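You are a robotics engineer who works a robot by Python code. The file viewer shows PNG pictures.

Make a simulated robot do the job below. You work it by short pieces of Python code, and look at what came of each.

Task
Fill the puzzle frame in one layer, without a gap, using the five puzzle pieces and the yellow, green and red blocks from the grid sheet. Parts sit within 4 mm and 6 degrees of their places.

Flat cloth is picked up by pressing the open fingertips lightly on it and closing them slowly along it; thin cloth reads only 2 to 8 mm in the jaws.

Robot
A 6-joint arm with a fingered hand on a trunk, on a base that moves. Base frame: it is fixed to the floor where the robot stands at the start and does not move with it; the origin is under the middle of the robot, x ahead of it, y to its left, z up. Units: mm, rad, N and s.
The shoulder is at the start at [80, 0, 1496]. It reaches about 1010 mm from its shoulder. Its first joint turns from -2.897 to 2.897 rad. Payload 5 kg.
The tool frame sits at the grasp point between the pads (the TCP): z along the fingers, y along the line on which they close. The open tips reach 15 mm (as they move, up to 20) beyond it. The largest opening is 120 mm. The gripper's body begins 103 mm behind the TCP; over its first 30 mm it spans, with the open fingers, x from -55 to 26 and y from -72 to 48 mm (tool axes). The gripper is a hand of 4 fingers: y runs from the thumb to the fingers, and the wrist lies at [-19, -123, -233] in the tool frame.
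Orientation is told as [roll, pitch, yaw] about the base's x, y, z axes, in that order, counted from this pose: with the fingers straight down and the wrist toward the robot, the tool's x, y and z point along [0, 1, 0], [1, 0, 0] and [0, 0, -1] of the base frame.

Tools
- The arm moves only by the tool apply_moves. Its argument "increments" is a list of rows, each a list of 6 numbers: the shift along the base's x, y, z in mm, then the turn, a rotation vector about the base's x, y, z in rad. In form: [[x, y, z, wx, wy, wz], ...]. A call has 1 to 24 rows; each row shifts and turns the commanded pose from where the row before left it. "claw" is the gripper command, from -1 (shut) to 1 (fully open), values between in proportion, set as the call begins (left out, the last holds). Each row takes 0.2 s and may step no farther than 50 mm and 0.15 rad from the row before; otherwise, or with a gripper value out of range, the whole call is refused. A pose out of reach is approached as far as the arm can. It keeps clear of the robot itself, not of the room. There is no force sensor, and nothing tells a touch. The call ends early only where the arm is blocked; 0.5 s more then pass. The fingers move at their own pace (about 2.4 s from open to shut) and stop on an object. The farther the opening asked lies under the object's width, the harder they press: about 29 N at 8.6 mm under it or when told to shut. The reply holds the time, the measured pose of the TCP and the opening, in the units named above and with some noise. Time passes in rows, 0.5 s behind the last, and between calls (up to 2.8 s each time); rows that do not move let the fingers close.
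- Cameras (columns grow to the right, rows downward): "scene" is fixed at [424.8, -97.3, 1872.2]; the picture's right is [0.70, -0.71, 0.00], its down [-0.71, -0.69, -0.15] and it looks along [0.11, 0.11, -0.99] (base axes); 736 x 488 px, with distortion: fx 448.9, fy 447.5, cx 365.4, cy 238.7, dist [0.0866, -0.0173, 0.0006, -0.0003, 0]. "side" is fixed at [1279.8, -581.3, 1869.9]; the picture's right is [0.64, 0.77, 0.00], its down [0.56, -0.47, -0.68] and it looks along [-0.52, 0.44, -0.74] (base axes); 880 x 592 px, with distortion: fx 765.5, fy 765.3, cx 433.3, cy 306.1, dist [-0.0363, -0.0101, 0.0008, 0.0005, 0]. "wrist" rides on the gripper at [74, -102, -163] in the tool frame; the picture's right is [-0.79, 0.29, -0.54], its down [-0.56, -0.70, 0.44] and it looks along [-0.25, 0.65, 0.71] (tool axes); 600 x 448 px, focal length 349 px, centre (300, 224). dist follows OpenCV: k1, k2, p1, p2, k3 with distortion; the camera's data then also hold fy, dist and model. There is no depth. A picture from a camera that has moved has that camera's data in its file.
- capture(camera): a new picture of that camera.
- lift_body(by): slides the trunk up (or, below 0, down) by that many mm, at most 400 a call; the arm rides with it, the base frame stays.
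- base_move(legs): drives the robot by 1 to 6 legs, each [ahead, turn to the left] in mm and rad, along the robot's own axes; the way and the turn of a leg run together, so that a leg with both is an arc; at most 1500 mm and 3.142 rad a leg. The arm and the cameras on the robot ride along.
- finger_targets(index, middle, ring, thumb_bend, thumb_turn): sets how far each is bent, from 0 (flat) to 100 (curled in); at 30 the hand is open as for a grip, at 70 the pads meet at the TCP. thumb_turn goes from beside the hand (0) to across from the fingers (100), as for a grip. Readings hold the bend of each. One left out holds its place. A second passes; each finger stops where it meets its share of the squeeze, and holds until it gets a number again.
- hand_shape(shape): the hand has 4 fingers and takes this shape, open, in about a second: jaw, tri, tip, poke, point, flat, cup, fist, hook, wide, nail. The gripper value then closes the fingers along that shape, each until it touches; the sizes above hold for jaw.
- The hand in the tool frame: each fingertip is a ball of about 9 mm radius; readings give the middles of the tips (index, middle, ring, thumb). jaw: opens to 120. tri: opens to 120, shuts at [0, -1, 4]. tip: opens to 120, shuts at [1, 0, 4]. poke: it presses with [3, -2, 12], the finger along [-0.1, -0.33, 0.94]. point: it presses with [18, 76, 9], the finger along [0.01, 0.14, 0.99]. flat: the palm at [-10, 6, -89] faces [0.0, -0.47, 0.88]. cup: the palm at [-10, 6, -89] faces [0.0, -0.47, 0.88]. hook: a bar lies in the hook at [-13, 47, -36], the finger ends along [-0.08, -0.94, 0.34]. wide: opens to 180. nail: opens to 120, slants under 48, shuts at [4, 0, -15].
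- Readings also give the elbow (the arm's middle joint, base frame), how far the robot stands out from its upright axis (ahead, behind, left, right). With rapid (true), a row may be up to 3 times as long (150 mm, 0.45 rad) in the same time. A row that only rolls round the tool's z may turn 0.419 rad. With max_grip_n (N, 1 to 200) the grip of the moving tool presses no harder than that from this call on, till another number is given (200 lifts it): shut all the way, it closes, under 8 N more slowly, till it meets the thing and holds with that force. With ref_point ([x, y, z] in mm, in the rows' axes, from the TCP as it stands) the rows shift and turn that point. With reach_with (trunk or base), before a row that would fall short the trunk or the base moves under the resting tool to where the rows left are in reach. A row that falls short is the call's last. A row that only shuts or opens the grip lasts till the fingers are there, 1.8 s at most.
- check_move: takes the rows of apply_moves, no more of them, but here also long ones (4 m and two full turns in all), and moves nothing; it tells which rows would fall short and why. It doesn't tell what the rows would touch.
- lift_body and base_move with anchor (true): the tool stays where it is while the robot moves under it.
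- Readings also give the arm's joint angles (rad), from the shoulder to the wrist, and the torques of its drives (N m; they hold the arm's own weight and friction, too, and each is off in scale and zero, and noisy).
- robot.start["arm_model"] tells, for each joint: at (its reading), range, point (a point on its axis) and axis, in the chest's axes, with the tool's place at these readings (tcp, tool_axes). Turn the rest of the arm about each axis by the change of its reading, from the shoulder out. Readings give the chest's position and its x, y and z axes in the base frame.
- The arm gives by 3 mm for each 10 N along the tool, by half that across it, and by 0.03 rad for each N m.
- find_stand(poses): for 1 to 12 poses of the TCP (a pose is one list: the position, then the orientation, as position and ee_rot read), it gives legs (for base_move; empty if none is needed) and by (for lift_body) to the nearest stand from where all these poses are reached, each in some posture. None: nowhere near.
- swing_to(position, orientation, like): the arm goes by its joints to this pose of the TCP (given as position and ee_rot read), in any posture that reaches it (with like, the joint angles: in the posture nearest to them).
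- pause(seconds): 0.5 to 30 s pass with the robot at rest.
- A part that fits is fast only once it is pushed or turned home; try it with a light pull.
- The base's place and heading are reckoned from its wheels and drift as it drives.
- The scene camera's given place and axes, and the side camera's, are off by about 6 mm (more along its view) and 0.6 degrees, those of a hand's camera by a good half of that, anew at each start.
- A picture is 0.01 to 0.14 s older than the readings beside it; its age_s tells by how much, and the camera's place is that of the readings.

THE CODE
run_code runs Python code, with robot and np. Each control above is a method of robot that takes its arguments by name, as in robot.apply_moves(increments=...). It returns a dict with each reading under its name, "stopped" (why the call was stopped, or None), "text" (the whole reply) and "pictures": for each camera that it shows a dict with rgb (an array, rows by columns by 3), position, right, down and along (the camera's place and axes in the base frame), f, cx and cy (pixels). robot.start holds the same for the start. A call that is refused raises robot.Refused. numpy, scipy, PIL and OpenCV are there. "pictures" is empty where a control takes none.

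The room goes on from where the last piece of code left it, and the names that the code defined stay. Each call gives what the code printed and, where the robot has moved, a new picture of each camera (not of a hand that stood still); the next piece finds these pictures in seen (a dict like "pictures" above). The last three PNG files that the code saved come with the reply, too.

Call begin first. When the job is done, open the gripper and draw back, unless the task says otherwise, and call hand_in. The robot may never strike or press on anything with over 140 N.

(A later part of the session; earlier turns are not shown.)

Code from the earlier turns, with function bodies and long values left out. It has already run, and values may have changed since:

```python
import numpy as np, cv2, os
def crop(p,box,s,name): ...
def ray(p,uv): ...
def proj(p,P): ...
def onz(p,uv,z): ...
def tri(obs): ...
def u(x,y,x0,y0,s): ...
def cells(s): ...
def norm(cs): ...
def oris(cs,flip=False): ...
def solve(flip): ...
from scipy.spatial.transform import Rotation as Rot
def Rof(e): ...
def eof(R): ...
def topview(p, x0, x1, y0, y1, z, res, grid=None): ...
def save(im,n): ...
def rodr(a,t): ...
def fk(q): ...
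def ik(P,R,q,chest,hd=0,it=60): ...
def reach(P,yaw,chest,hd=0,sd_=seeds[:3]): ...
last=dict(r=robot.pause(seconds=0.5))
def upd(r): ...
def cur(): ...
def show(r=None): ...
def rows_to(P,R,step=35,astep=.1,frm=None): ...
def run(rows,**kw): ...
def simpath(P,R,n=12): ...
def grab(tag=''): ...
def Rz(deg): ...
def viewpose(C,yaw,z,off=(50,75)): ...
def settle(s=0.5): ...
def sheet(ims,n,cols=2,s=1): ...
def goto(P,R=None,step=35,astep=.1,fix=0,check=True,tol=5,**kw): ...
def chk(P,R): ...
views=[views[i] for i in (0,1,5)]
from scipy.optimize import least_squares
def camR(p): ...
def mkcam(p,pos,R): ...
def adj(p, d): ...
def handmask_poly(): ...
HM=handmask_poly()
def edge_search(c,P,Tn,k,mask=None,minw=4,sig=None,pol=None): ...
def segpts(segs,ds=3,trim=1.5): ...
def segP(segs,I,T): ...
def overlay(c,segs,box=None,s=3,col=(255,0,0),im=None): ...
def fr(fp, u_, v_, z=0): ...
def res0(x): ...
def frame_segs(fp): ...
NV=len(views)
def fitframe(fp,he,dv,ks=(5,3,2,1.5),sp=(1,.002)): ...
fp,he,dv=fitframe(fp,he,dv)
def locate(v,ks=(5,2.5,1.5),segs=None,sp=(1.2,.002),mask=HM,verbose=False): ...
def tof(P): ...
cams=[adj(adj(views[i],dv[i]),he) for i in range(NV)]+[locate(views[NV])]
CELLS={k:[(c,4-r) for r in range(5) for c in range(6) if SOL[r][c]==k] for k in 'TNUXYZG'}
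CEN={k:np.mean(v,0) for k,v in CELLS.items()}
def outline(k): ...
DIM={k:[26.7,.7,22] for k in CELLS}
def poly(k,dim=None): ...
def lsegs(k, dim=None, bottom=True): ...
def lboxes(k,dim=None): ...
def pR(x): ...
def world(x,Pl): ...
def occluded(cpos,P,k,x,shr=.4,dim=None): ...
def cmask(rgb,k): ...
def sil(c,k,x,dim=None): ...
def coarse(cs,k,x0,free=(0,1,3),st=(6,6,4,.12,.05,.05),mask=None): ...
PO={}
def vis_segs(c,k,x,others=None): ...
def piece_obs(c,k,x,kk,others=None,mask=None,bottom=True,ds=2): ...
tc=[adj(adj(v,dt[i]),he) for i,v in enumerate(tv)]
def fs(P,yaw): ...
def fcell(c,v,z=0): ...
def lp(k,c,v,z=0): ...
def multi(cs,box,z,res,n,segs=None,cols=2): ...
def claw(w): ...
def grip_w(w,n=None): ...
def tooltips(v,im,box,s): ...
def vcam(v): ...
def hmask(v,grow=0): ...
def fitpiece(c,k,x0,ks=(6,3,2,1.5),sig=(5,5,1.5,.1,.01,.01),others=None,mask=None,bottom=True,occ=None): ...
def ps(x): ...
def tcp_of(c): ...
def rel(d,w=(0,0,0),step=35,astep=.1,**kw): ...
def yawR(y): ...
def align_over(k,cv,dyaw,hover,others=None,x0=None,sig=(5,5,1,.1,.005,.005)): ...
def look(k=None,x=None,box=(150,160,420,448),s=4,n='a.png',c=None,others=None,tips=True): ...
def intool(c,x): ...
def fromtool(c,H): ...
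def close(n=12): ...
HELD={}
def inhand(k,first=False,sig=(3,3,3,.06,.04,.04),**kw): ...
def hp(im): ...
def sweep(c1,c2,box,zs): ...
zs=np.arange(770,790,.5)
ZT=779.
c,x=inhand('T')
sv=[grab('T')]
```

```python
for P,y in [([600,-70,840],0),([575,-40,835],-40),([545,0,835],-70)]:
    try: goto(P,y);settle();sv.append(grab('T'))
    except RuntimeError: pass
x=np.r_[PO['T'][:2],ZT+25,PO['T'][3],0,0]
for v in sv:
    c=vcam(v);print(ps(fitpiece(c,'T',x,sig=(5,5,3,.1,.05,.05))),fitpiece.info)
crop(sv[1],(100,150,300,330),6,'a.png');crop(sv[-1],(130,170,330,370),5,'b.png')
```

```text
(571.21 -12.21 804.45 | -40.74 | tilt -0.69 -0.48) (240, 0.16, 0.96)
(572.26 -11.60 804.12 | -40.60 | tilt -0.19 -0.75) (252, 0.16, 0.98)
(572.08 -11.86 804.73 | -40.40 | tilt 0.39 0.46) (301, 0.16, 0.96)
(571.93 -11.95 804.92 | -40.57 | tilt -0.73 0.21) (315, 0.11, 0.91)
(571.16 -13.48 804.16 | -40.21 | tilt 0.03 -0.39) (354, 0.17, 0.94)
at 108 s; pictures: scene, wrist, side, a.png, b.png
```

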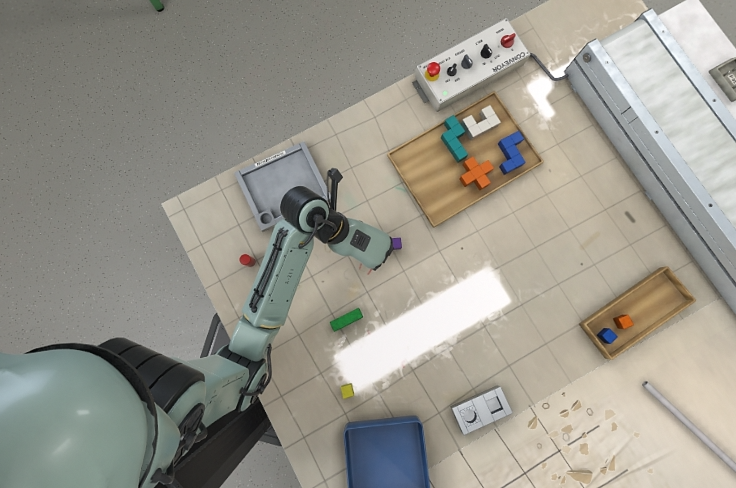

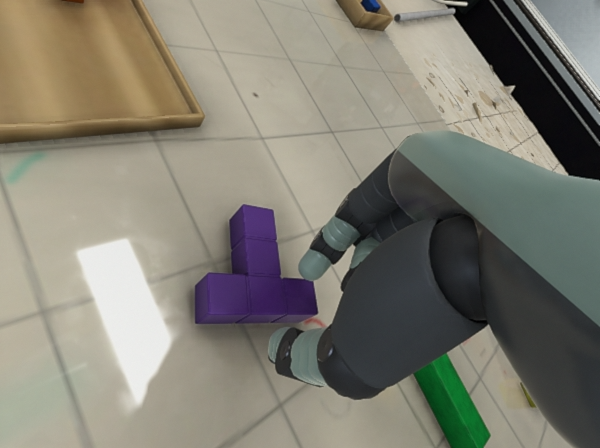

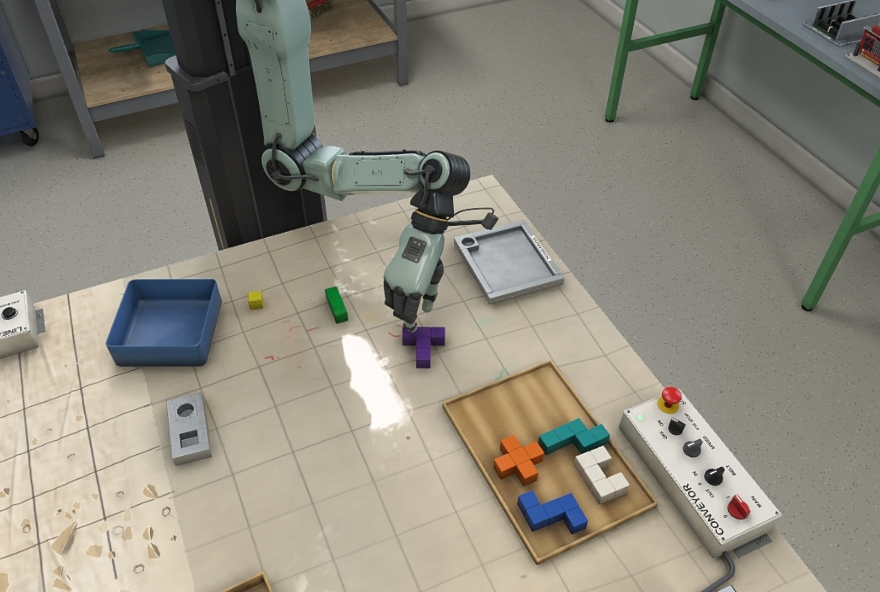

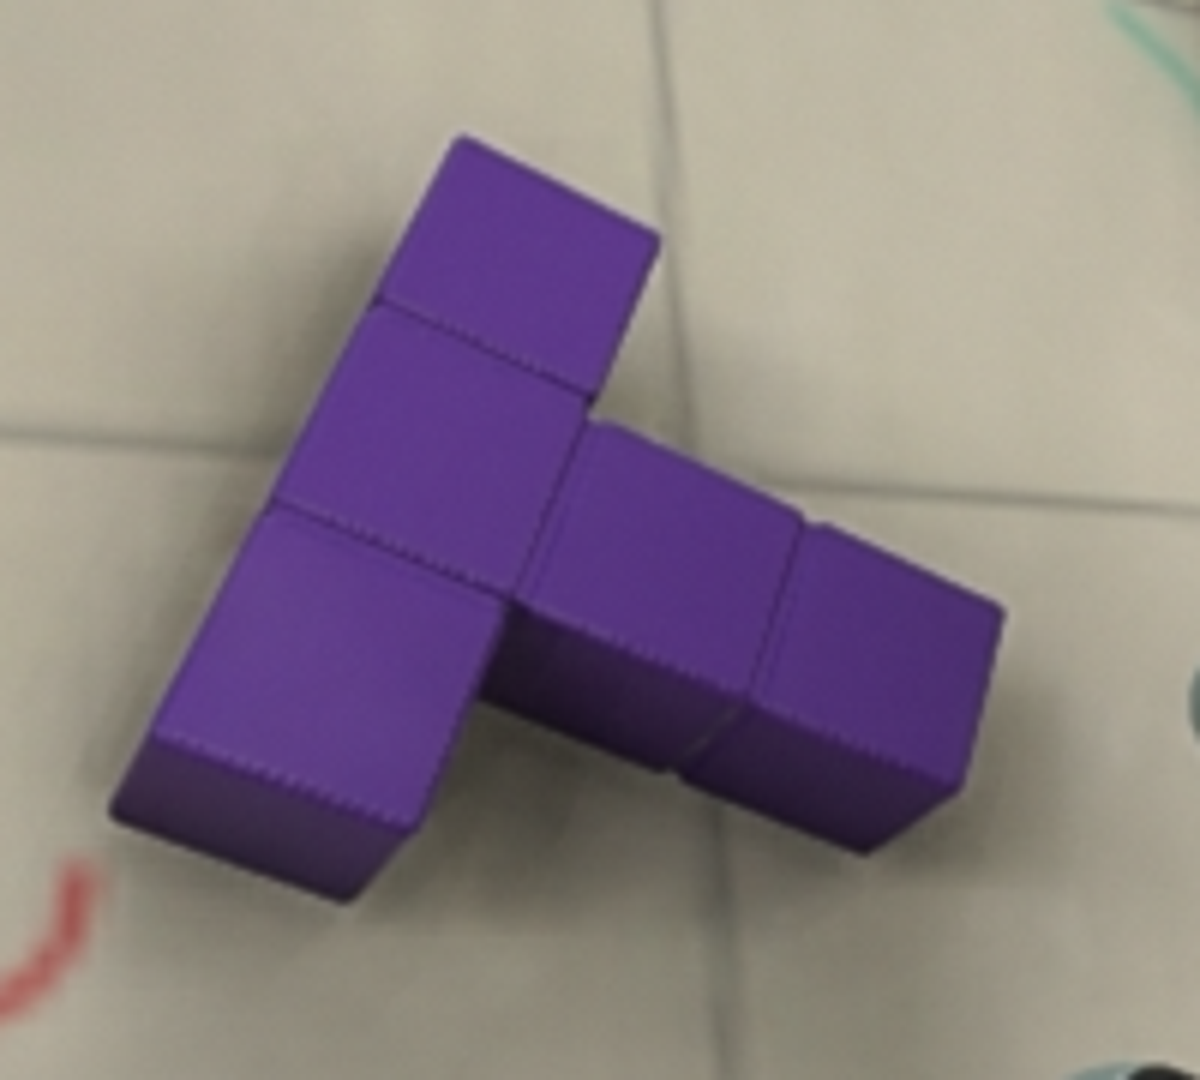

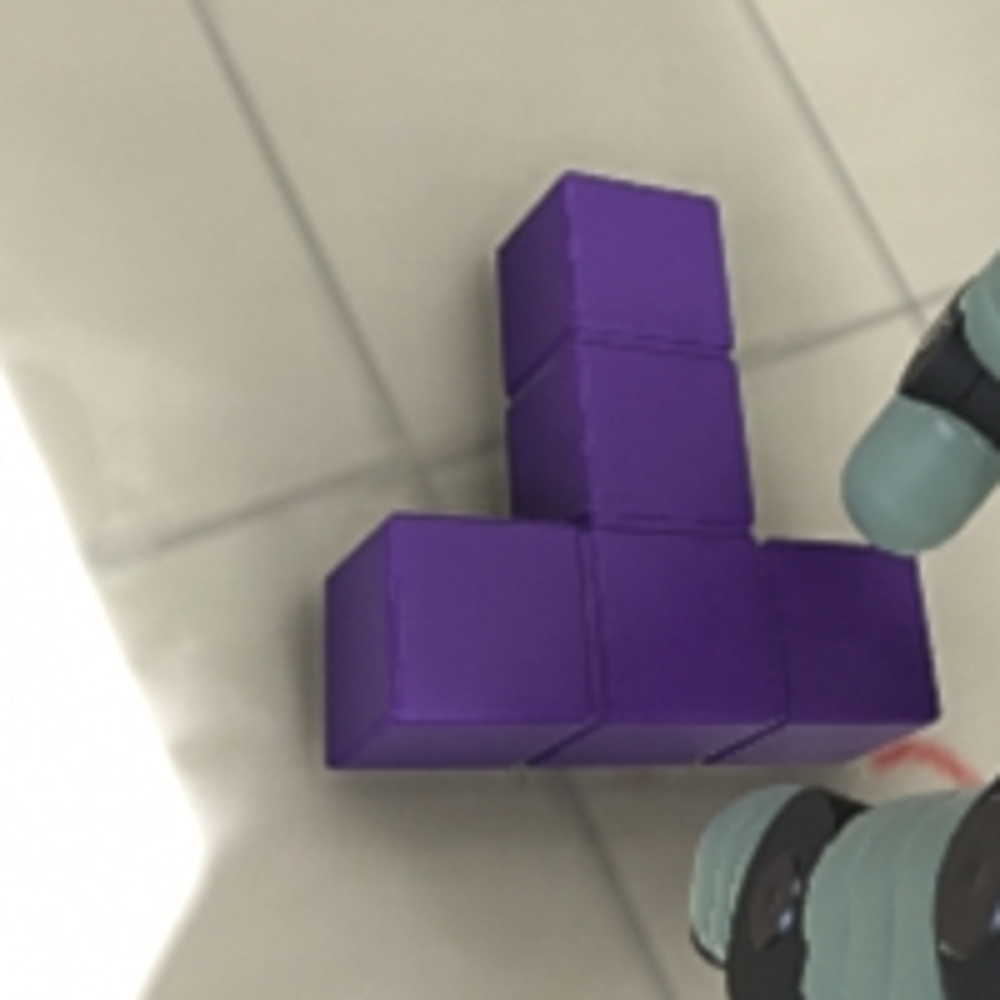

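```python
def piece_obs(c,k,x,kk,others=None,mask=None,bottom=True,ds=2):
    mask=HM if mask is None else mask
    ls=lsegs(k,bottom=bottom);I,T=segpts(ls,ds,2);P,Tn=segP(world(x,ls),I,T);oc=occluded(c['position'],P,k,x)
    for k2,x2 in (others or {}).items():
        if k2!=k: oc|=occluded(c['position'],P,k2,x2,shr=-.5)
    ok,uv,n,b=edge_search(c,P,Tn,kk,mask);ok&=~oc
    q=proj(c,P);vis=np.where(~oc)[0];D=np.linalg.norm(q[:,None]-q[None,vis],axis=2);near=((D<2.5)&(I[:,None]!=I[None,vis])).any(1)
    Sm=sil(c,k,x);H,W=Sm.shape
    def at(p): ii=np.clip(np.round(p).astype(int),0,[W-1,H-1]);return Sm[ii[:,1],ii[:,0]]
    crease=at(q+2.5*n)&at(q-2.5*n)
    w=np.minimum(b/25,1)*np.where(crease,.3,1)*np.where(near,.3,1)
    return I[ok],T[ok],uv[ok],n[ok],w[ok]
cs=[vcam(v) for v in sv];x=np.r_[571.8,-12.2,804.4,np.radians(-40.5)];dim=np.array(DIM['T']);dd=np.zeros((len(cs),6))
for kk in (3,2,1.5):
    O=[piece_obs(adj(c,dd[i]),'T',x,kk,None,hmask(c),True,1.2) for i,c in enumerate(cs)]
    def res(y):
        sg=world(y[2:6],lsegs('T',[26.5,y[0],y[1]]))
        return np.r_[np.concatenate([((proj(adj(c,y[6+6*i:12+6*i]),segP(sg,I,T)[0])-uv)*n).sum(1)*w for i,(c,(I,T,uv,n,w)) in enumerate(zip(cs,O))]),y[6:]/np.tile([.6]*3+[.001]*3,len(cs))]
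    o=least_squares(res,np.r_[dim[1:],x,dd.ravel()],loss='soft_l1',f_scale=.3,x_scale='jac');dim[1:]=o.x[:2];x=o.x[2:6];dd=o.x[6:].reshape(-1,6);print(dim,ps(x),np.median(abs(o.fun)))
for k in CELLS: DIM[k]=list(dim)
for c in cs: print(ps(fitpiece(c,'T',x,sig=(5,5,3,.1,.05,.05))),fitpiece.info)
PO['T']=np.r_[x,0,0];print(dd)
```

```text
[26.5    0.753 24.721] (571.66 -12.06 805.02 | -40.41 | tilt 0.00 0.00) 0.10852027954198697
[26.5    0.754 24.74 ] (571.66 -12.07 805.02 | -40.41 | tilt 0.00 0.00) 0.10496549937614764
[26.5    0.754 24.746] (571.66 -12.07 805.02 | -40.41 | tilt 0.00 0.00) 0.10402159705499264
(571.56 -12.22 803.92 | -40.58 | tilt -0.05 -0.06) (259, 0.08, 0.99)
(571.73 -11.91 804.94 | -40.39 | tilt 0.14 -0.43) (414, 0.12, 0.99)
(571.92 -11.76 805.21 | -40.39 | tilt 0.17 0.43) (337, 0.08, 0.98)
(571.80 -11.99 805.11 | -40.48 | tilt -0.24 0.28) (347, 0.08, 0.98)
(571.30 -13.54 804.22 | -40.28 | tilt -0.19 -0.18) (371, 0.09, 0.99)
[[ 0.513 -0.544 -0.054  0.     0.    -0.   ]
 [-0.042  0.149 -0.03  -0.    -0.     0.001]
 [ 0.055  0.411  0.091  0.     0.    -0.001]
 [ 0.051  0.105  0.081  0.     0.    -0.   ]
 [-0.608  0.042 -1.56  -0.    -0.     0.   ]]
at 108 s; pictures: none, as the robot has not moved
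```

```python
def frame_segs2(fp):
    L,W,l0,l1,m0,m1,bu,bv=fp[4:12];f=lambda u_,v_,z=0:fr(fp,u_,v_,z)
    a0,z0,a1,z1,a2,z2,a3,z3,f1,f2,f3,dz=fp[12:24]
    s=[(f(0,0),f(L,0)),(f(L,0),f(L,W)),(f(L,W),f(l1+4,W)),(f(l0-4,W),f(0,W)),(f(0,W),f(0,0)),
       (f(l0,m0,.2),f(l1,m0,.2)),(f(l1,m0,.2),f(l1,m1,.2)),(f(l0,m1,.2),f(l0,m0,.2)),
       (f(bu,17),f(bu,bv)),(f(bu,bv),f(17,bv)),
       (f(a0,44,-z0),f(a0,W-17,-z0)),(f(L-a1,17,-z1),f(L-a1,W-17,-z1)),(f(44,a2,-z2),f(L-17,a2,-z2)),(f(17,W-a3,-z3),f(L-17,W-a3,-z3)),
       (f(L-f1,19,-dz),f(L-f1,W-19,-dz)),(f(48,f2,-dz),f(L-19,f2,-dz)),(f(19,W-f3,-dz),f(L-19,W-f3,-dz))]
    return np.array(s)
def frame_vis(c,I):
    cf=tof(c['position']);L,W=fp[4:6];k=np.array([cf[0]-14,L-14-cf[0],cf[1]-14,W-14-cf[1]])/cf[2]
    ok=np.ones(17,bool);ok[10:14]=k>.2;ok[14:17]=k[1:]>.25
    return ok[I]
fp=np.r_[fp[:12],13.55,1.8,13.55,1.9,13.7,1.2,13.2,1.2,13.5,13.5,12.9,11];fp0=fp.copy()
fv=[vcam(v) for v in views[:NV+1]];df=np.zeros((len(fv),6))
for kk in (3,1.5,1.2,1.2):
    sg=frame_segs2(fp);I,T=segpts(sg,2,1);O=[]
    for i,v in enumerate(fv):
        c=adj(v,df[i]);P,Tn=segP(sg,I,T);ok,uv,n,b=edge_search(c,P,Tn,kk,HM);ok&=frame_vis(c,I)
        if kk>2: ok&=I<10
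        O.append((I[ok],T[ok],uv[ok],n[ok],np.minimum(b[ok]/15,1)))
    def res(x):
        sg=frame_segs2(x[:24])
        out=[((proj(adj(fv[i],x[24+6*i:30+6*i]),segP(sg,I_,T_)[0])-uv)*n).sum(1)*w_ for i,(I_,T_,uv,n,w_) in enumerate(O)]
        return np.r_[np.concatenate(out),.5*x[24:]/np.tile([.6]*3+[.001]*3,len(fv)),(x[4:24]-fp0[4:24])*.3,(x[9]-x[5]+1)]
    o=least_squares(res,np.r_[fp,df.ravel()],loss='soft_l1',f_scale=.3,x_scale='jac');fp=o.x[:24];df=o.x[24:].reshape(-1,6)
    print(kk,np.median(abs(o.fun)).round(3),fp)
print(df)
print('inner u',fp[12],fp[4]-fp[20],'inner v',fp[21],fp[5]-fp[22])
```

```text
3 0.132 [394.353 215.783 799.477  -0.34  187.152 160.452  53.772 133.619 151.119 159.416  40.183  40.126  13.55    1.8    13.55    1.9    13.7     1.2    13.2
   1.2    13.5    13.5    12.9    11.   ]
1.5 0.083 [394.384 215.85  799.664  -0.34  187.035 160.391  53.738 133.531 150.869 159.358  40.171  40.075  13.541   1.865  13.567   1.787  13.882   0.755  13.66
   1.385  13.832  13.709  13.827  11.096]
1.2 0.076 [394.381 215.793 799.284  -0.34  187.25  160.55   53.792 133.656 151.009 159.508  40.205  40.127  13.594   1.766  13.575   1.815  13.924   0.663  13.735
   1.382  13.816  13.695  13.787  11.174]
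1.2 0.075 [394.382 215.791 799.274  -0.34  187.256 160.554  53.793 133.659 151.008 159.512  40.205  40.129  13.595   1.763  13.574   1.817  13.924   0.664  13.737
   1.378  13.814  13.693  13.782  11.178]
[[ 0.999 -0.554 -0.198 -0.001 -0.003  0.   ]
 [-0.327  0.619  0.634  0.002  0.     0.   ]
 [-0.213 -0.214 -0.113  0.    -0.001 -0.   ]
 [-0.02   0.112  0.384 -0.    -0.     0.   ]
 [-0.51   0.103  0.055 -0.002  0.     0.001]
 [-0.344  0.209 -0.008 -0.001 -0.    -0.001]
 [-1.377  0.311 -0.18  -0.     0.    -0.001]
 [ 0.502 -0.375 -0.201 -0.001 -0.001 -0.   ]
 [ 0.262 -0.23   0.206  0.    -0.    -0.   ]
 [ 0.327 -0.524 -0.217  0.001  0.    -0.001]]
inner u 13.595081167947889 173.44175784466935 inner v 13.693290756083107 146.7716244699926
at 108 s; pictures: none, as the robot has not moved
```

```python
UC,VC=93.63,80.27
def fcell(c,v,z=0): return fr(fp,UC+26.5*(c-2.5),VC+26.5*(v-2),z)
ZTOP=13.75
def target(k,du=0,dv_=0,dz=0): return np.r_[fcell(CEN[k][0]+du/26.5,CEN[k][1]+dv_/26.5,ZTOP+dz),fp[3],0,0]
def off(k,x):
    d=tof(x[:3])-tof(target(k)[:3]);a=(np.degrees(x[3]-fp[3])+180)%360-180
    return 'du %.2f dv %.2f dz %.2f yaw %.2f tilt %.2f %.2f'%(*d,a,*np.degrees(x[4:6]))
PLACED={}
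def locate2(c0,occl={},ks=(4,2,1.3),sp=(.8,.0012),use_placed=True):
    sg=frame_segs2(fp);I,T=segpts(sg,1.5,1);P,Tn=segP(sg,I,T);d=np.zeros(6);mask=hmask(c0,1.5);allp={**PLACED,**occl}
    for kk in ks:
        c=adj(c0,d);ok,uv,n,b=edge_search(c,P,Tn,kk,mask);ok&=frame_vis(c,I)
        if kk>2.5: ok&=I<14
        for k,x in allp.items(): ok&=~occluded(c['position'],P,k,x,shr=-2)
        PP=[P[ok]];UV=[uv[ok]];N=[n[ok]];Wt=[np.minimum(b[ok]/15,1)]
        if use_placed:
          for k,x in PLACED.items():
            if k in occl: continue
            I2,T2,uv2,n2,w2=piece_obs(c,k,x,min(kk,2.5),allp,mask,False,2);P2=segP(world(x,lsegs(k,bottom=False)),I2,T2)[0];m=P2[:,2]>fp[2]+3
            PP.append(P2[m]);UV.append(uv2[m]);N.append(n2[m]);Wt.append(w2[m]*.7)
        PP,UV,N,Wt=map(np.concatenate,(PP,UV,N,Wt))
        f=lambda y:np.r_[((proj(adj(c0,y),PP)-UV)*N).sum(1)*Wt,1.*y/np.array([sp[0]]*3+[sp[1]]*3)]
        o=least_squares(f,d,loss='soft_l1',f_scale=.3,x_scale=[1,1,1,.003,.003,.003]);d=o.x
    c=adj(c0,d);c['d']=d;c['info']=(int(ok.sum()),len(PP),round(float(np.median(abs(o.fun[:-6]))),2));c['used']=PP;return c
def align_over(k,cv,dyaw,hover,others=None,sig=(5,5,1.5,.1,.003,.003),ztop=None):
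    v=grab(k);c=vcam(v);x0=np.r_[PO[k][:4],0,0]
    if ztop is not None:x0[2]=ztop
    x=fitpiece(c,k,x0,others=others,sig=sig);P,R=tcp_of(c)
    ft=np.array(v['r']['fingertips']);mid=.5*(ft[0]+ft[3])
    Rt=yawR(np.degrees(x[3])+dyaw);w=Rot.from_matrix(Rt@R.T).as_rotvec()
    if np.linalg.norm(w)<np.radians(.6): w*=0;Rt=R
    G=world(x[:4],lp(k,*cv))+[0,0,hover]-Rt@mid
    d=G-P;print('fit',ps(x),fitpiece.info,'move',d,np.degrees(w))
    rel(d,w,step=12);settle();PO[k]=x;return x
def above(k,cv,dyaw,h=35):
    x=PO[k];y=(np.degrees(x[3])+dyaw+180)%360-180;goto(world(x[:4],lp(k,*cv))+[0,0,h],y);settle()
grip_w(92);above('T',(1,3),0);print(last['r']['fingertips'],last['r']['width'])
align_over('T',(1,3),0,14);align_over('T',(1,3),0,-5)
look('T',PO['T'],box=(150,160,420,448),s=3)
close(12);c,x=inhand('T',True,sig=(3,3,1.5,.06,.02,.02));look('T',x,c=c,n='b.png',s=3)
```

```text
[[-0.1, 54.9, 4.8], [-11.9, -4.0, -56.0], [-33.7, -9.0, -65.6], [-1.3, -57.1, 3.8]] 93.9
fit (571.06 -12.07 804.76 | -40.51 | tilt -0.03 0.02) (288, 0.06, 0.98) move [  2.509  -1.486 -18.124] [ 0.  0. -0.]
fit (571.83 -13.08 804.68 | -40.68 | tilt -0.02 -0.00) (280, 0.07, 0.99) move [  0.727   0.256 -18.152] [ 0.  0. -0.]
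width 74.4 tips [0.1, 46.7, 4.7] [-0.7, -45.2, 3.1]
held (575.04 -14.83 804.55 | -40.83 | tilt -0.27 0.01) (245, 0.07, 0.98) in tool [-0.748 -8.637 -1.142] w 74.4
at 117 s; pictures: scene, wrist, side, a.png, b.png
```

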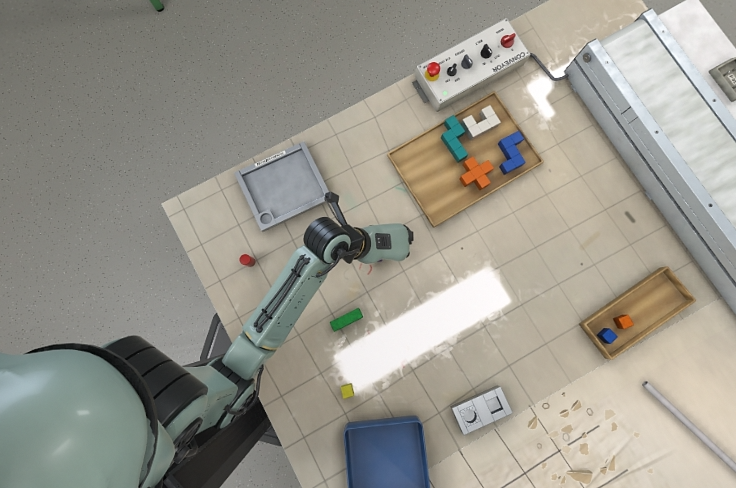

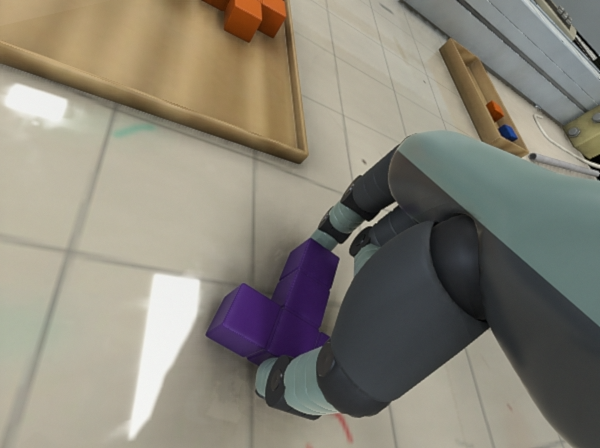

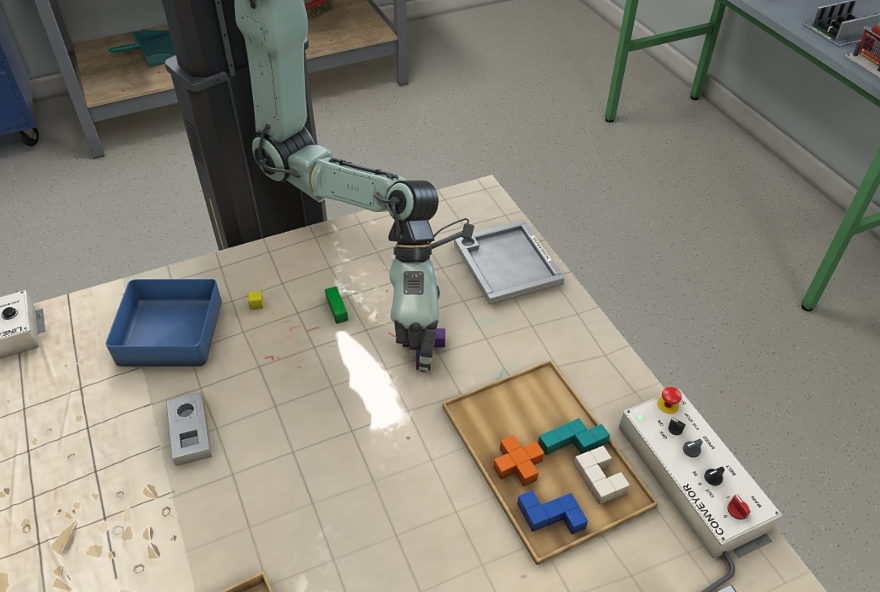

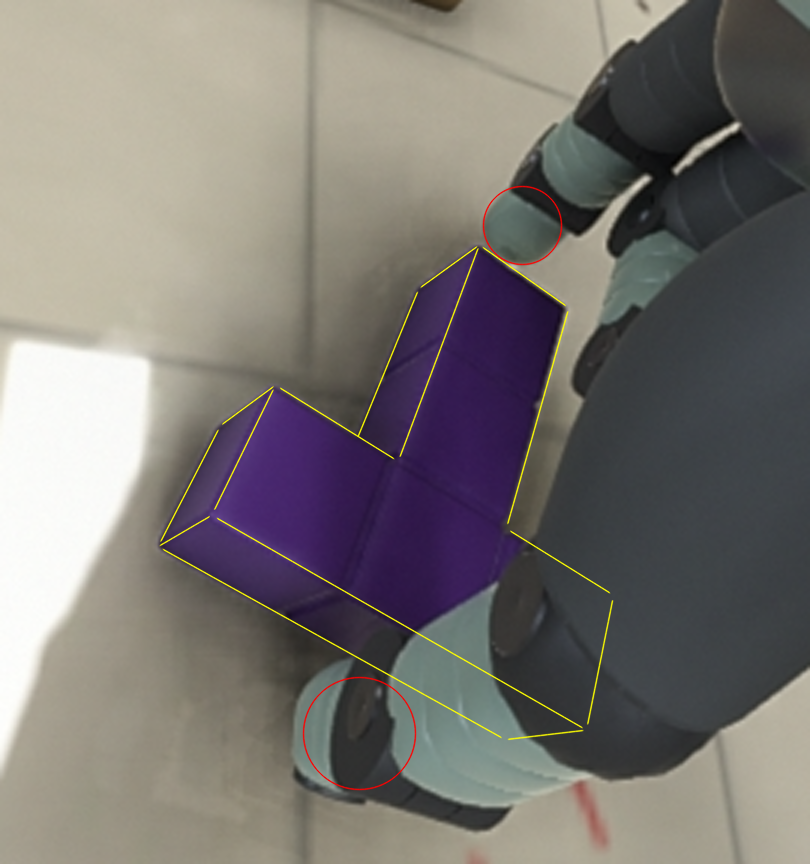

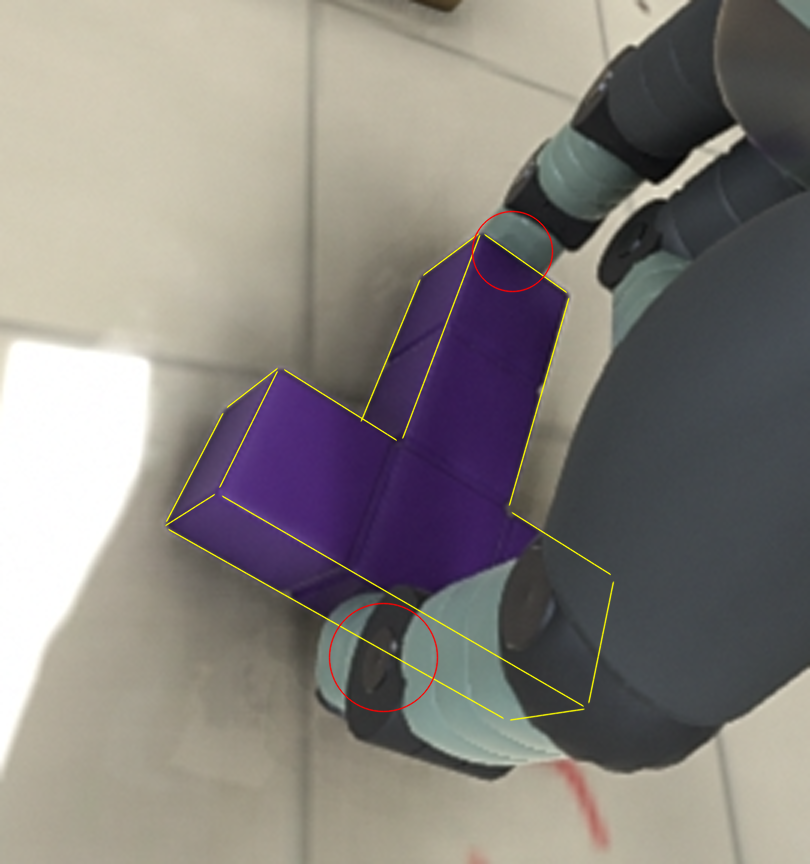

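```python
def measure(k,sig=(2,2,1,.05,.02,.02),pic=None,box=(60,130,400,448),s=3.3):
    c0=vcam(grab(k));x0=fromtool(c0,HELD[k]);c=locate2(c0,{k:x0})
    def occ(c,P):  # hidden under the walls
        Q=np.array([tof(p) for p in P]);return Q[:,2]<.5
    x=fitpiece(c,k,fromtool(c,HELD[k]),ks=(4,2.5,1.5),sig=sig,others=PLACED,occ=occ)
    HELD[k]=intool(c,x);PO[k]=x
    print(k,off(k,x),fitpiece.info,'frame',c['info'],c['d'][:3].round(1),'tool',HELD[k][0].round(2))
    if pic:
        im=overlay(c,vis_segs(c,k,x,PLACED),box,s,(255,255,0))
        for q in (proj(c,c['used'])-box[:2]+.5)*s-.5: cv2.circle(im,(int(round(q[0])),int(round(q[1]))),1,(255,0,0),-1)
        save(im,pic)
    return c,x
def correct(k,c,x,t,level=True,rot=True,step=10):
    P,R=tcp_of(c);Rt=pR(t)@pR(x).T if level else rodr([0,0,1],t[3]-x[3]);w=Rot.from_matrix(Rt).as_rotvec()
    if not rot: w*=0
    Rt=Rot.from_rotvec(w).as_matrix();Pn=t[:3]+Rt@(P-x[:3]);rel(Pn-P,w,step=step);settle()
def carry(k,t):
    Hp,HR=HELD[k];x=fromtool(vcam(grab()),HELD[k]);R=rodr([0,0,1],t[3]-x[3])@cur()[1];y=np.degrees(eof(R)[2]);R=yawR(y)
    goto(t[:3]-R@Hp,R,step=25,astep=.08);settle()
rel([0,0,10],step=5);rel([0,0,40],step=14);settle();inhand('T')
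carry('T',target('T',0,0,40));show()
c,x=measure('T',pic='a.png')
```

```text
held (574.05 -13.91 853.35 | -40.90 | tilt -0.56 0.26) (233, 0.06, 0.97) in tool [-0.721 -8.487 -0.989] w 74.4
t 123.1 P [479.0, 299.5, 853.4] rot [  0.23   0.46 -18.96] w 74.3 q [-1.107, -0.016, 0.0, 2.011, -0.656, -1.827, 1.21] elb [212.7, 28.6, 984.3] chest [117.8, -1.4, 1390.3]
T du 0.14 dv -0.61 dz 41.93 yaw 0.10 tilt -0.29 0.89 (257, 0.07, 0.98) frame (316, 316, 0.15) [ 0.  -0.1  0.5] tool [-0.58 -8.61 -1.24]
at 123 s; pictures: scene, wrist, side, a.png
```

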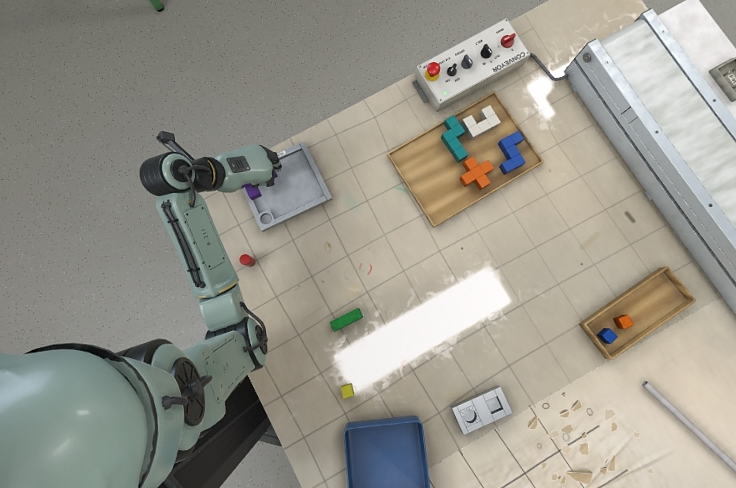

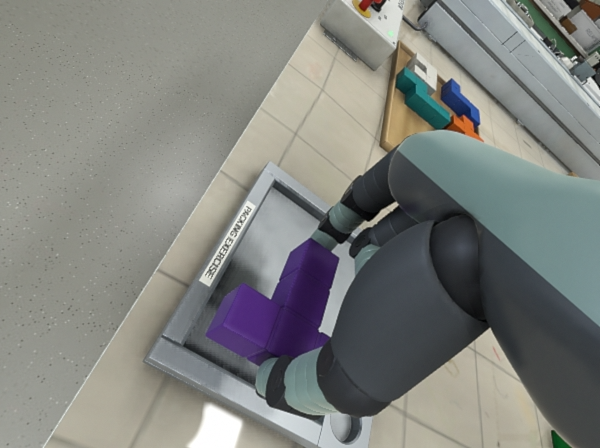

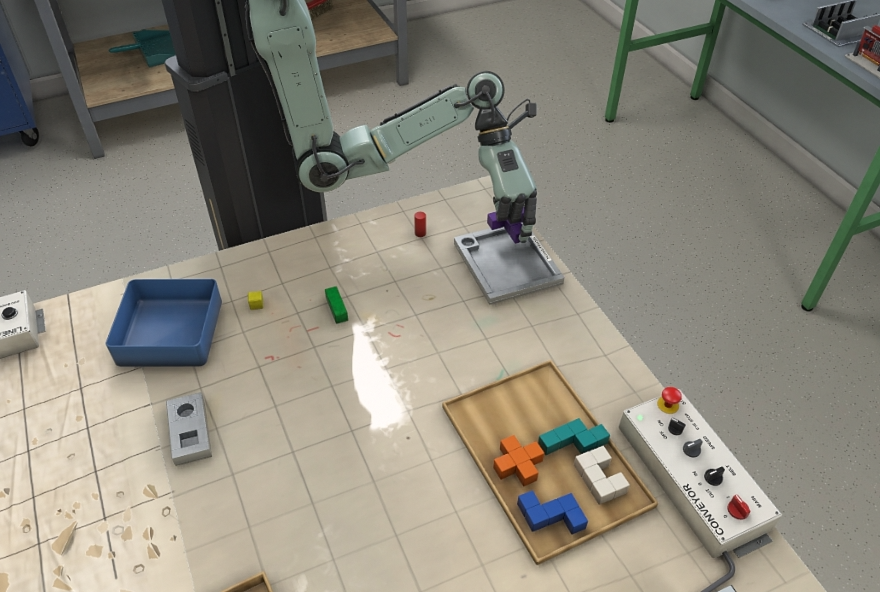

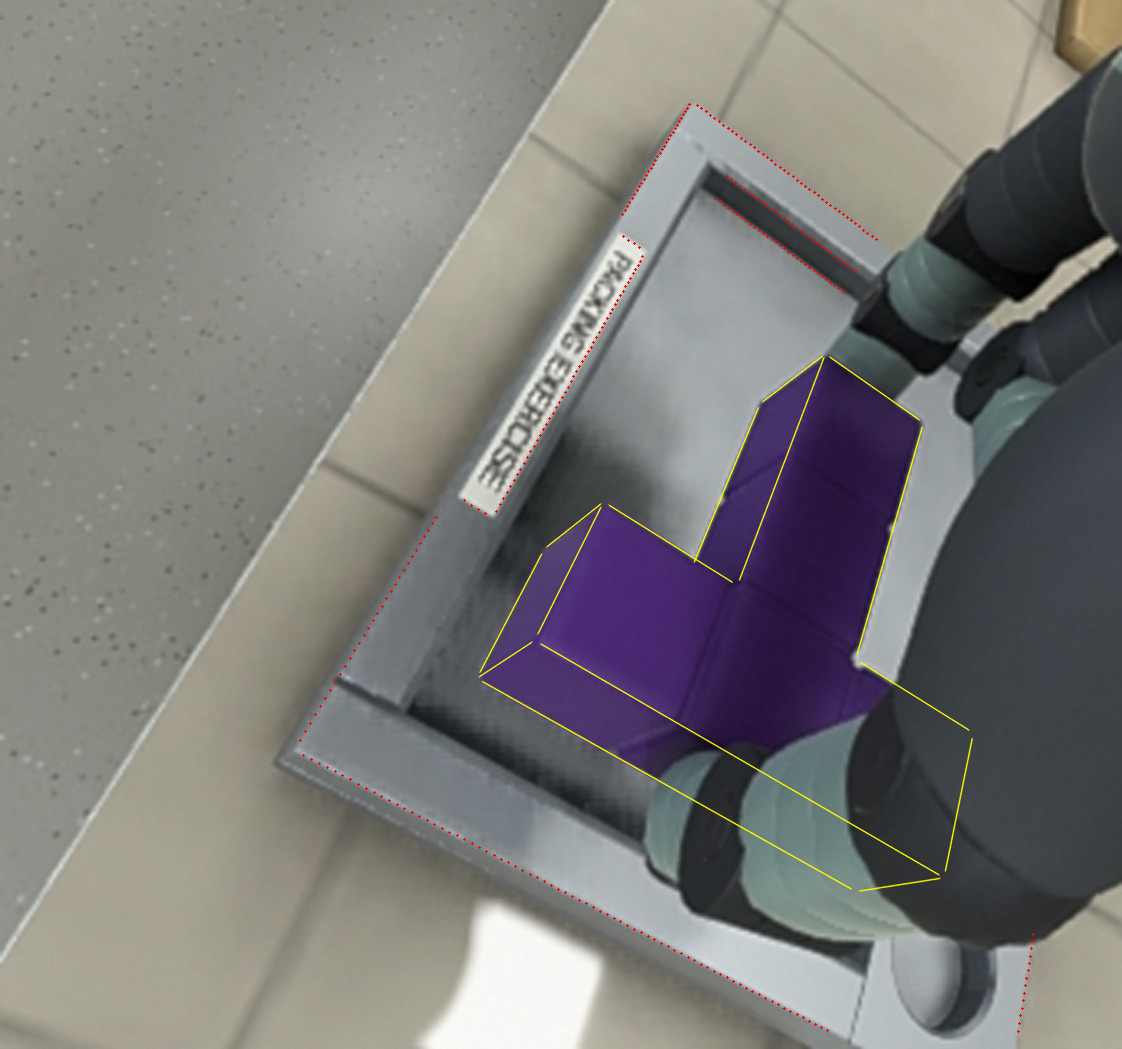

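```python
correct('T',c,x,target('T',0,0,15));c,x=measure('T')
correct('T',c,x,target('T',0,0,13),rot=False);c,x=measure('T',pic='a.png')
```

```text
T du 0.60 dv -0.08 dz 15.04 yaw 0.49 tilt -0.03 -0.09 (246, 0.06, 0.98) frame (294, 294, 0.17) [ 0.3 -0.4  0.1] tool [-0.99 -8.56 -1.06]
T du 0.43 dv 0.34 dz 13.24 yaw 0.41 tilt -0.03 -0.08 (244, 0.07, 0.99) frame (290, 290, 0.14) [ 0.9 -1.1 -0. ] tool [-0.81 -8.79 -1.31]
at 126 s; pictures: scene, wrist, side, a.png
```

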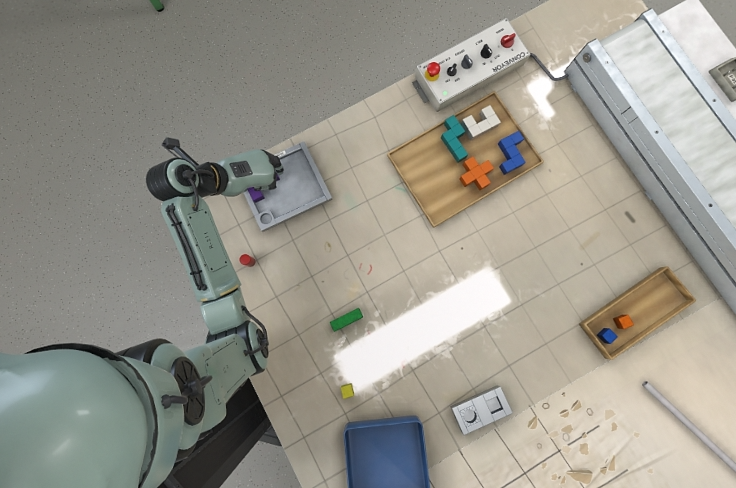

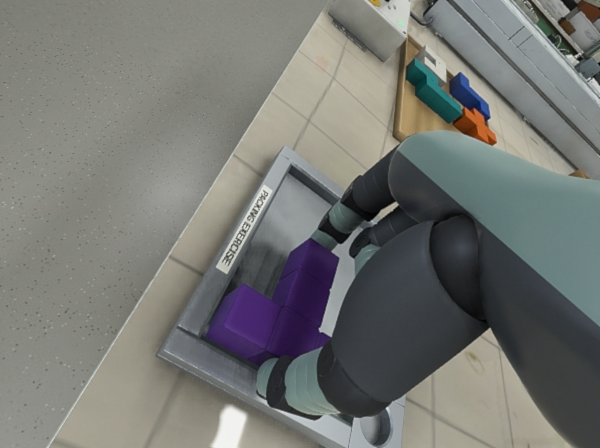

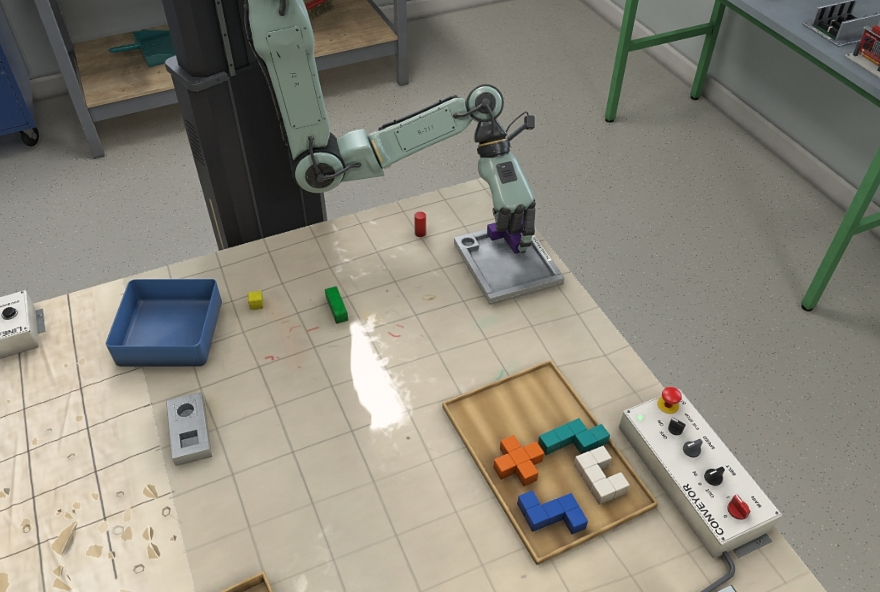

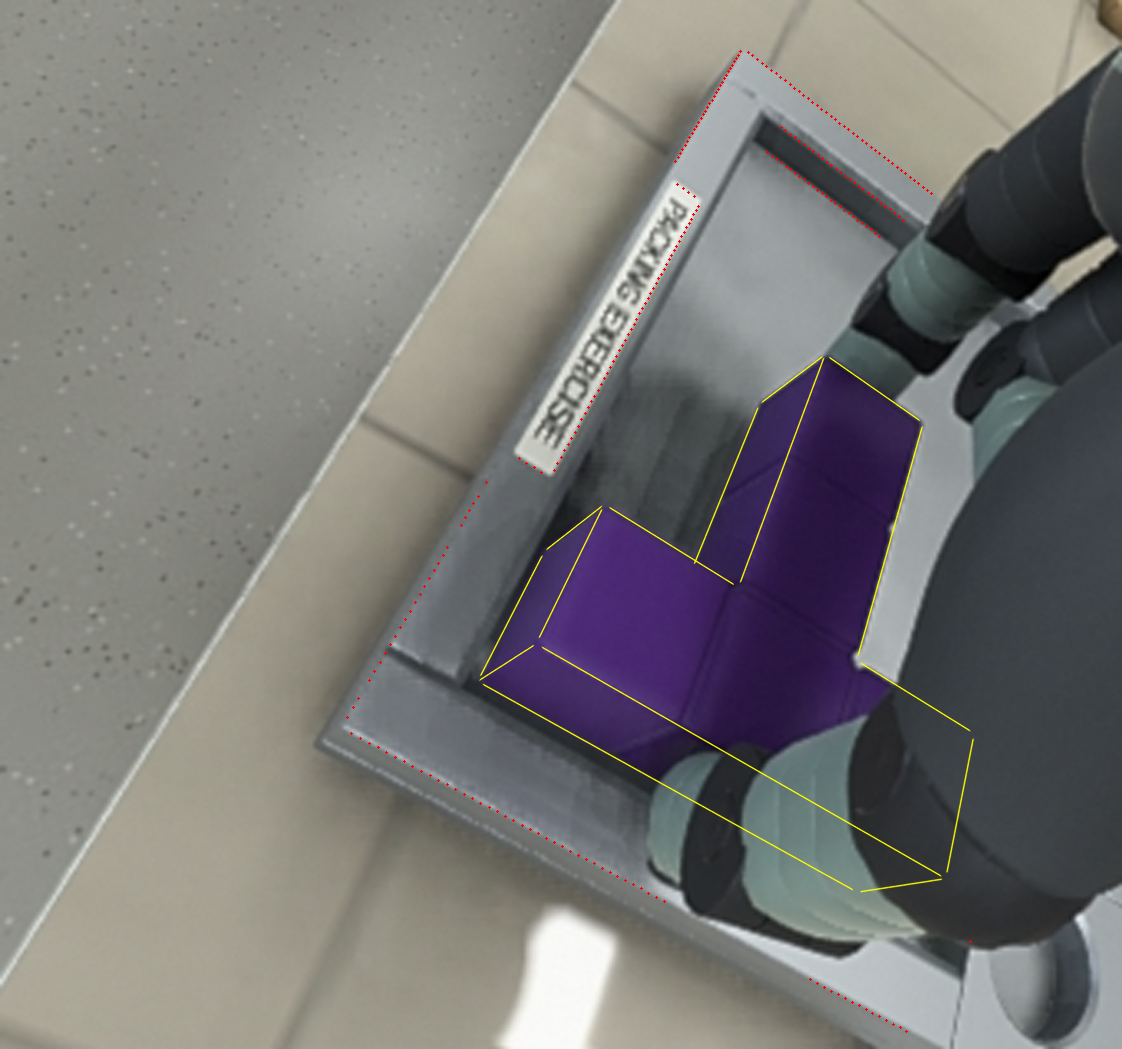

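```python
correct('T',c,x,target('T',-.2,.2,5),level=False,step=3);c,x=measure('T')
correct('T',c,x,target('T',-.2,.2,0.3),rot=False,step=2);c,x=measure('T',pic='a.png');show()
```

```text
T du -0.31 dv 0.57 dz 5.02 yaw -0.07 tilt 0.00 0.02 (166, 0.05, 0.99) frame (292, 292, 0.14) [-0.  -0.4  0.3] tool [-0.88 -8.62 -1.34]
T du -0.25 dv 0.48 dz 3.29 yaw -0.21 tilt 0.10 0.17 (164, 0.05, 0.99) frame (293, 293, 0.13) [ 0.2 -0.6 -0.2] tool [-0.89 -8.6  -1.5 ]
t 128.6 P [479.0, 300.1, 814.6] rot [  0.34  -0.17 -19.42] w 72.6 q [-1.117, -0.037, 0.0, 1.911, -0.654, -1.737, 1.297] elb [204.1, 20.3, 976.8] chest [117.6, -1.7, 1390.3]
at 129 s; pictures: scene, wrist, side, a.png
```

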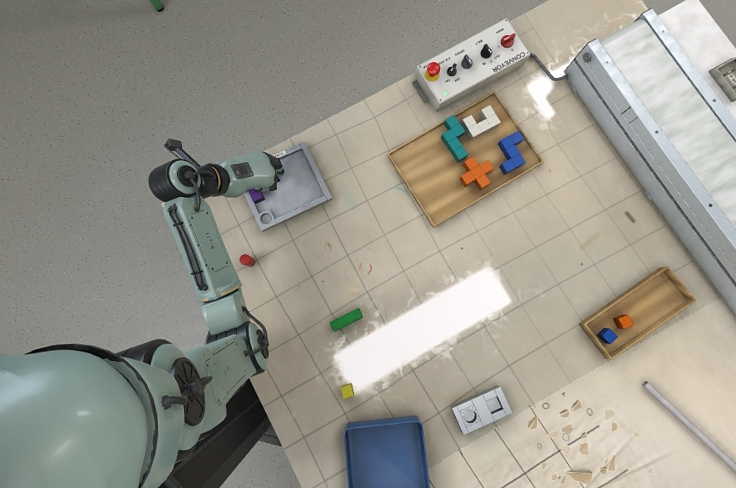

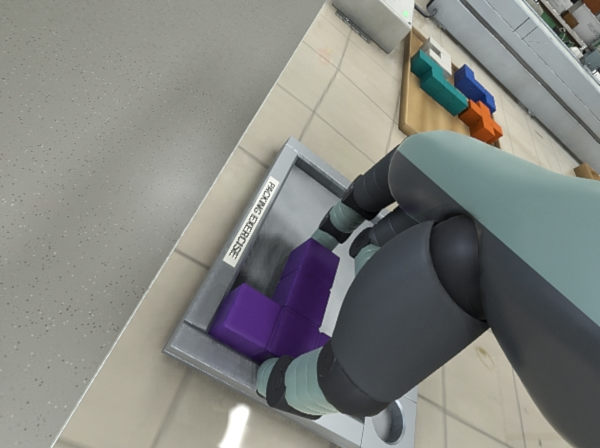

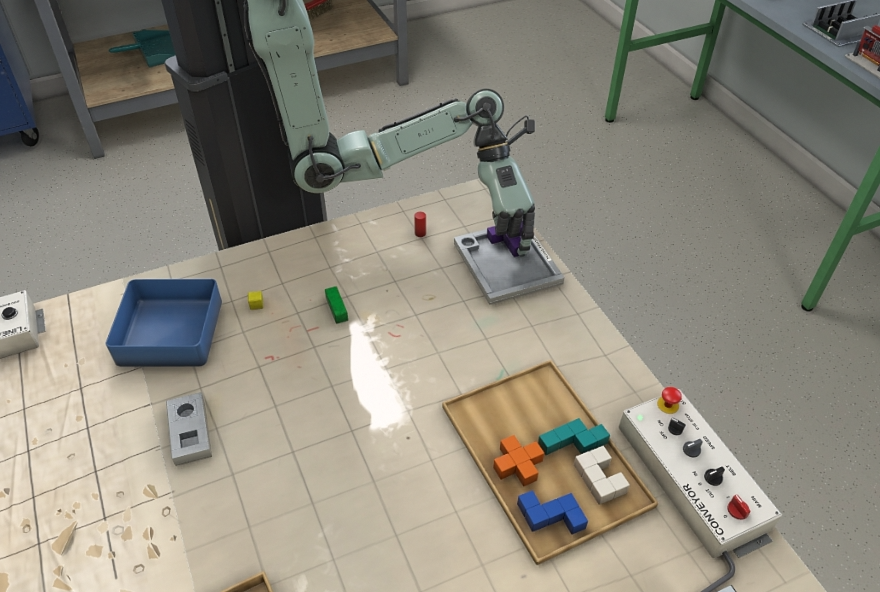

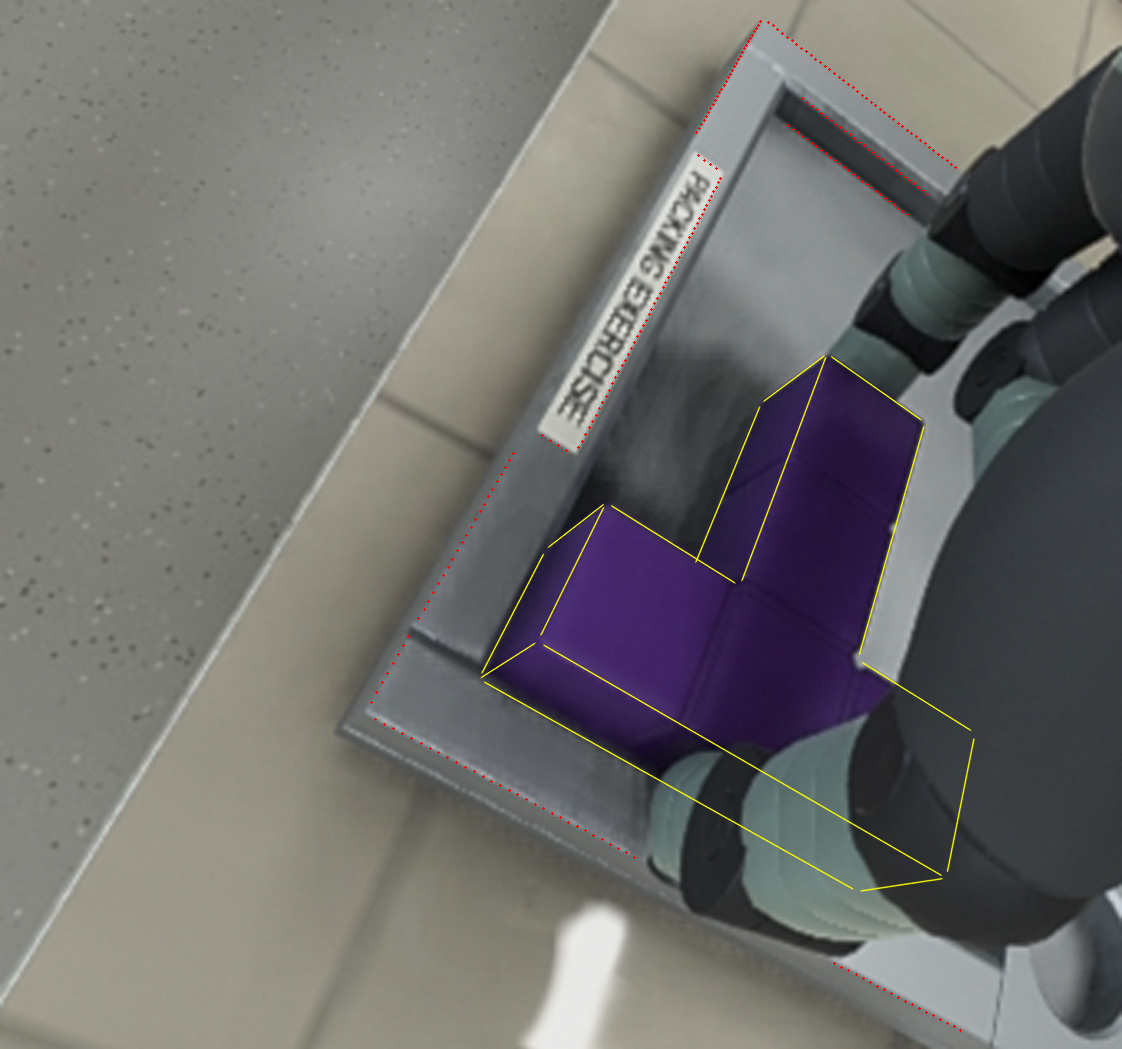

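```python
print(last['r']['fingertips'])
rel([0,0,2.5]);settle();c,x=measure('T');print(last['r']['fingertips'])
r=run([[0.]*6]*3,max_grip_n=2);settle();c,x=measure('T');print(last['r']['fingertips'],last['r']['width'])
grip_w(86);c,x=measure('T',sig=(2,2,3,.05,.02,.02),pic='a.png');print(last['r']['fingertips'],last['r']['width'])
```

```text
[[0.1, 46.7, 4.7], [-12.0, -2.5, -68.5], [-33.6, -5.1, -77.9], [0.1, -44.7, 3.1]]
T du -0.33 dv 0.25 dz 3.62 yaw -0.48 tilt 0.06 -0.11 (160, 0.05, 0.99) frame (295, 295, 0.15) [ 0.7 -0.5  0.4] tool [-0.54 -8.65 -1.54]
[[0.1, 46.7, 4.7], [-12.0, -2.5, -68.5], [-33.6, -5.1, -77.9], [0.1, -44.7, 3.1]]
T du -0.20 dv 0.39 dz 3.50 yaw -0.20 tilt 0.11 -0.36 (170, 0.06, 0.99) frame (293, 293, 0.16) [ 0.7 -0.3  0.6] tool [-0.49 -8.68 -1.6 ]
[[0.2, 47.4, 2.9], [-11.3, -4.0, -62.3], [-33.0, -6.8, -71.1], [-0.5, -46.1, 2.3]] 73.6
T du -0.19 dv 0.79 dz -0.35 yaw 0.12 tilt 0.16 0.33 (171, 0.06, 0.99) frame (278, 278, 0.14) [ 0.9 -0.5  0.5] tool [-0.08 -8.61  2.24]
[[-0.3, 52.1, 4.7], [-12.1, -4.2, -56.3], [-33.7, -8.0, -66.0], [0.3, -53.5, 3.7]] 84.2
at 133 s; pictures: scene, wrist, side, a.png
```

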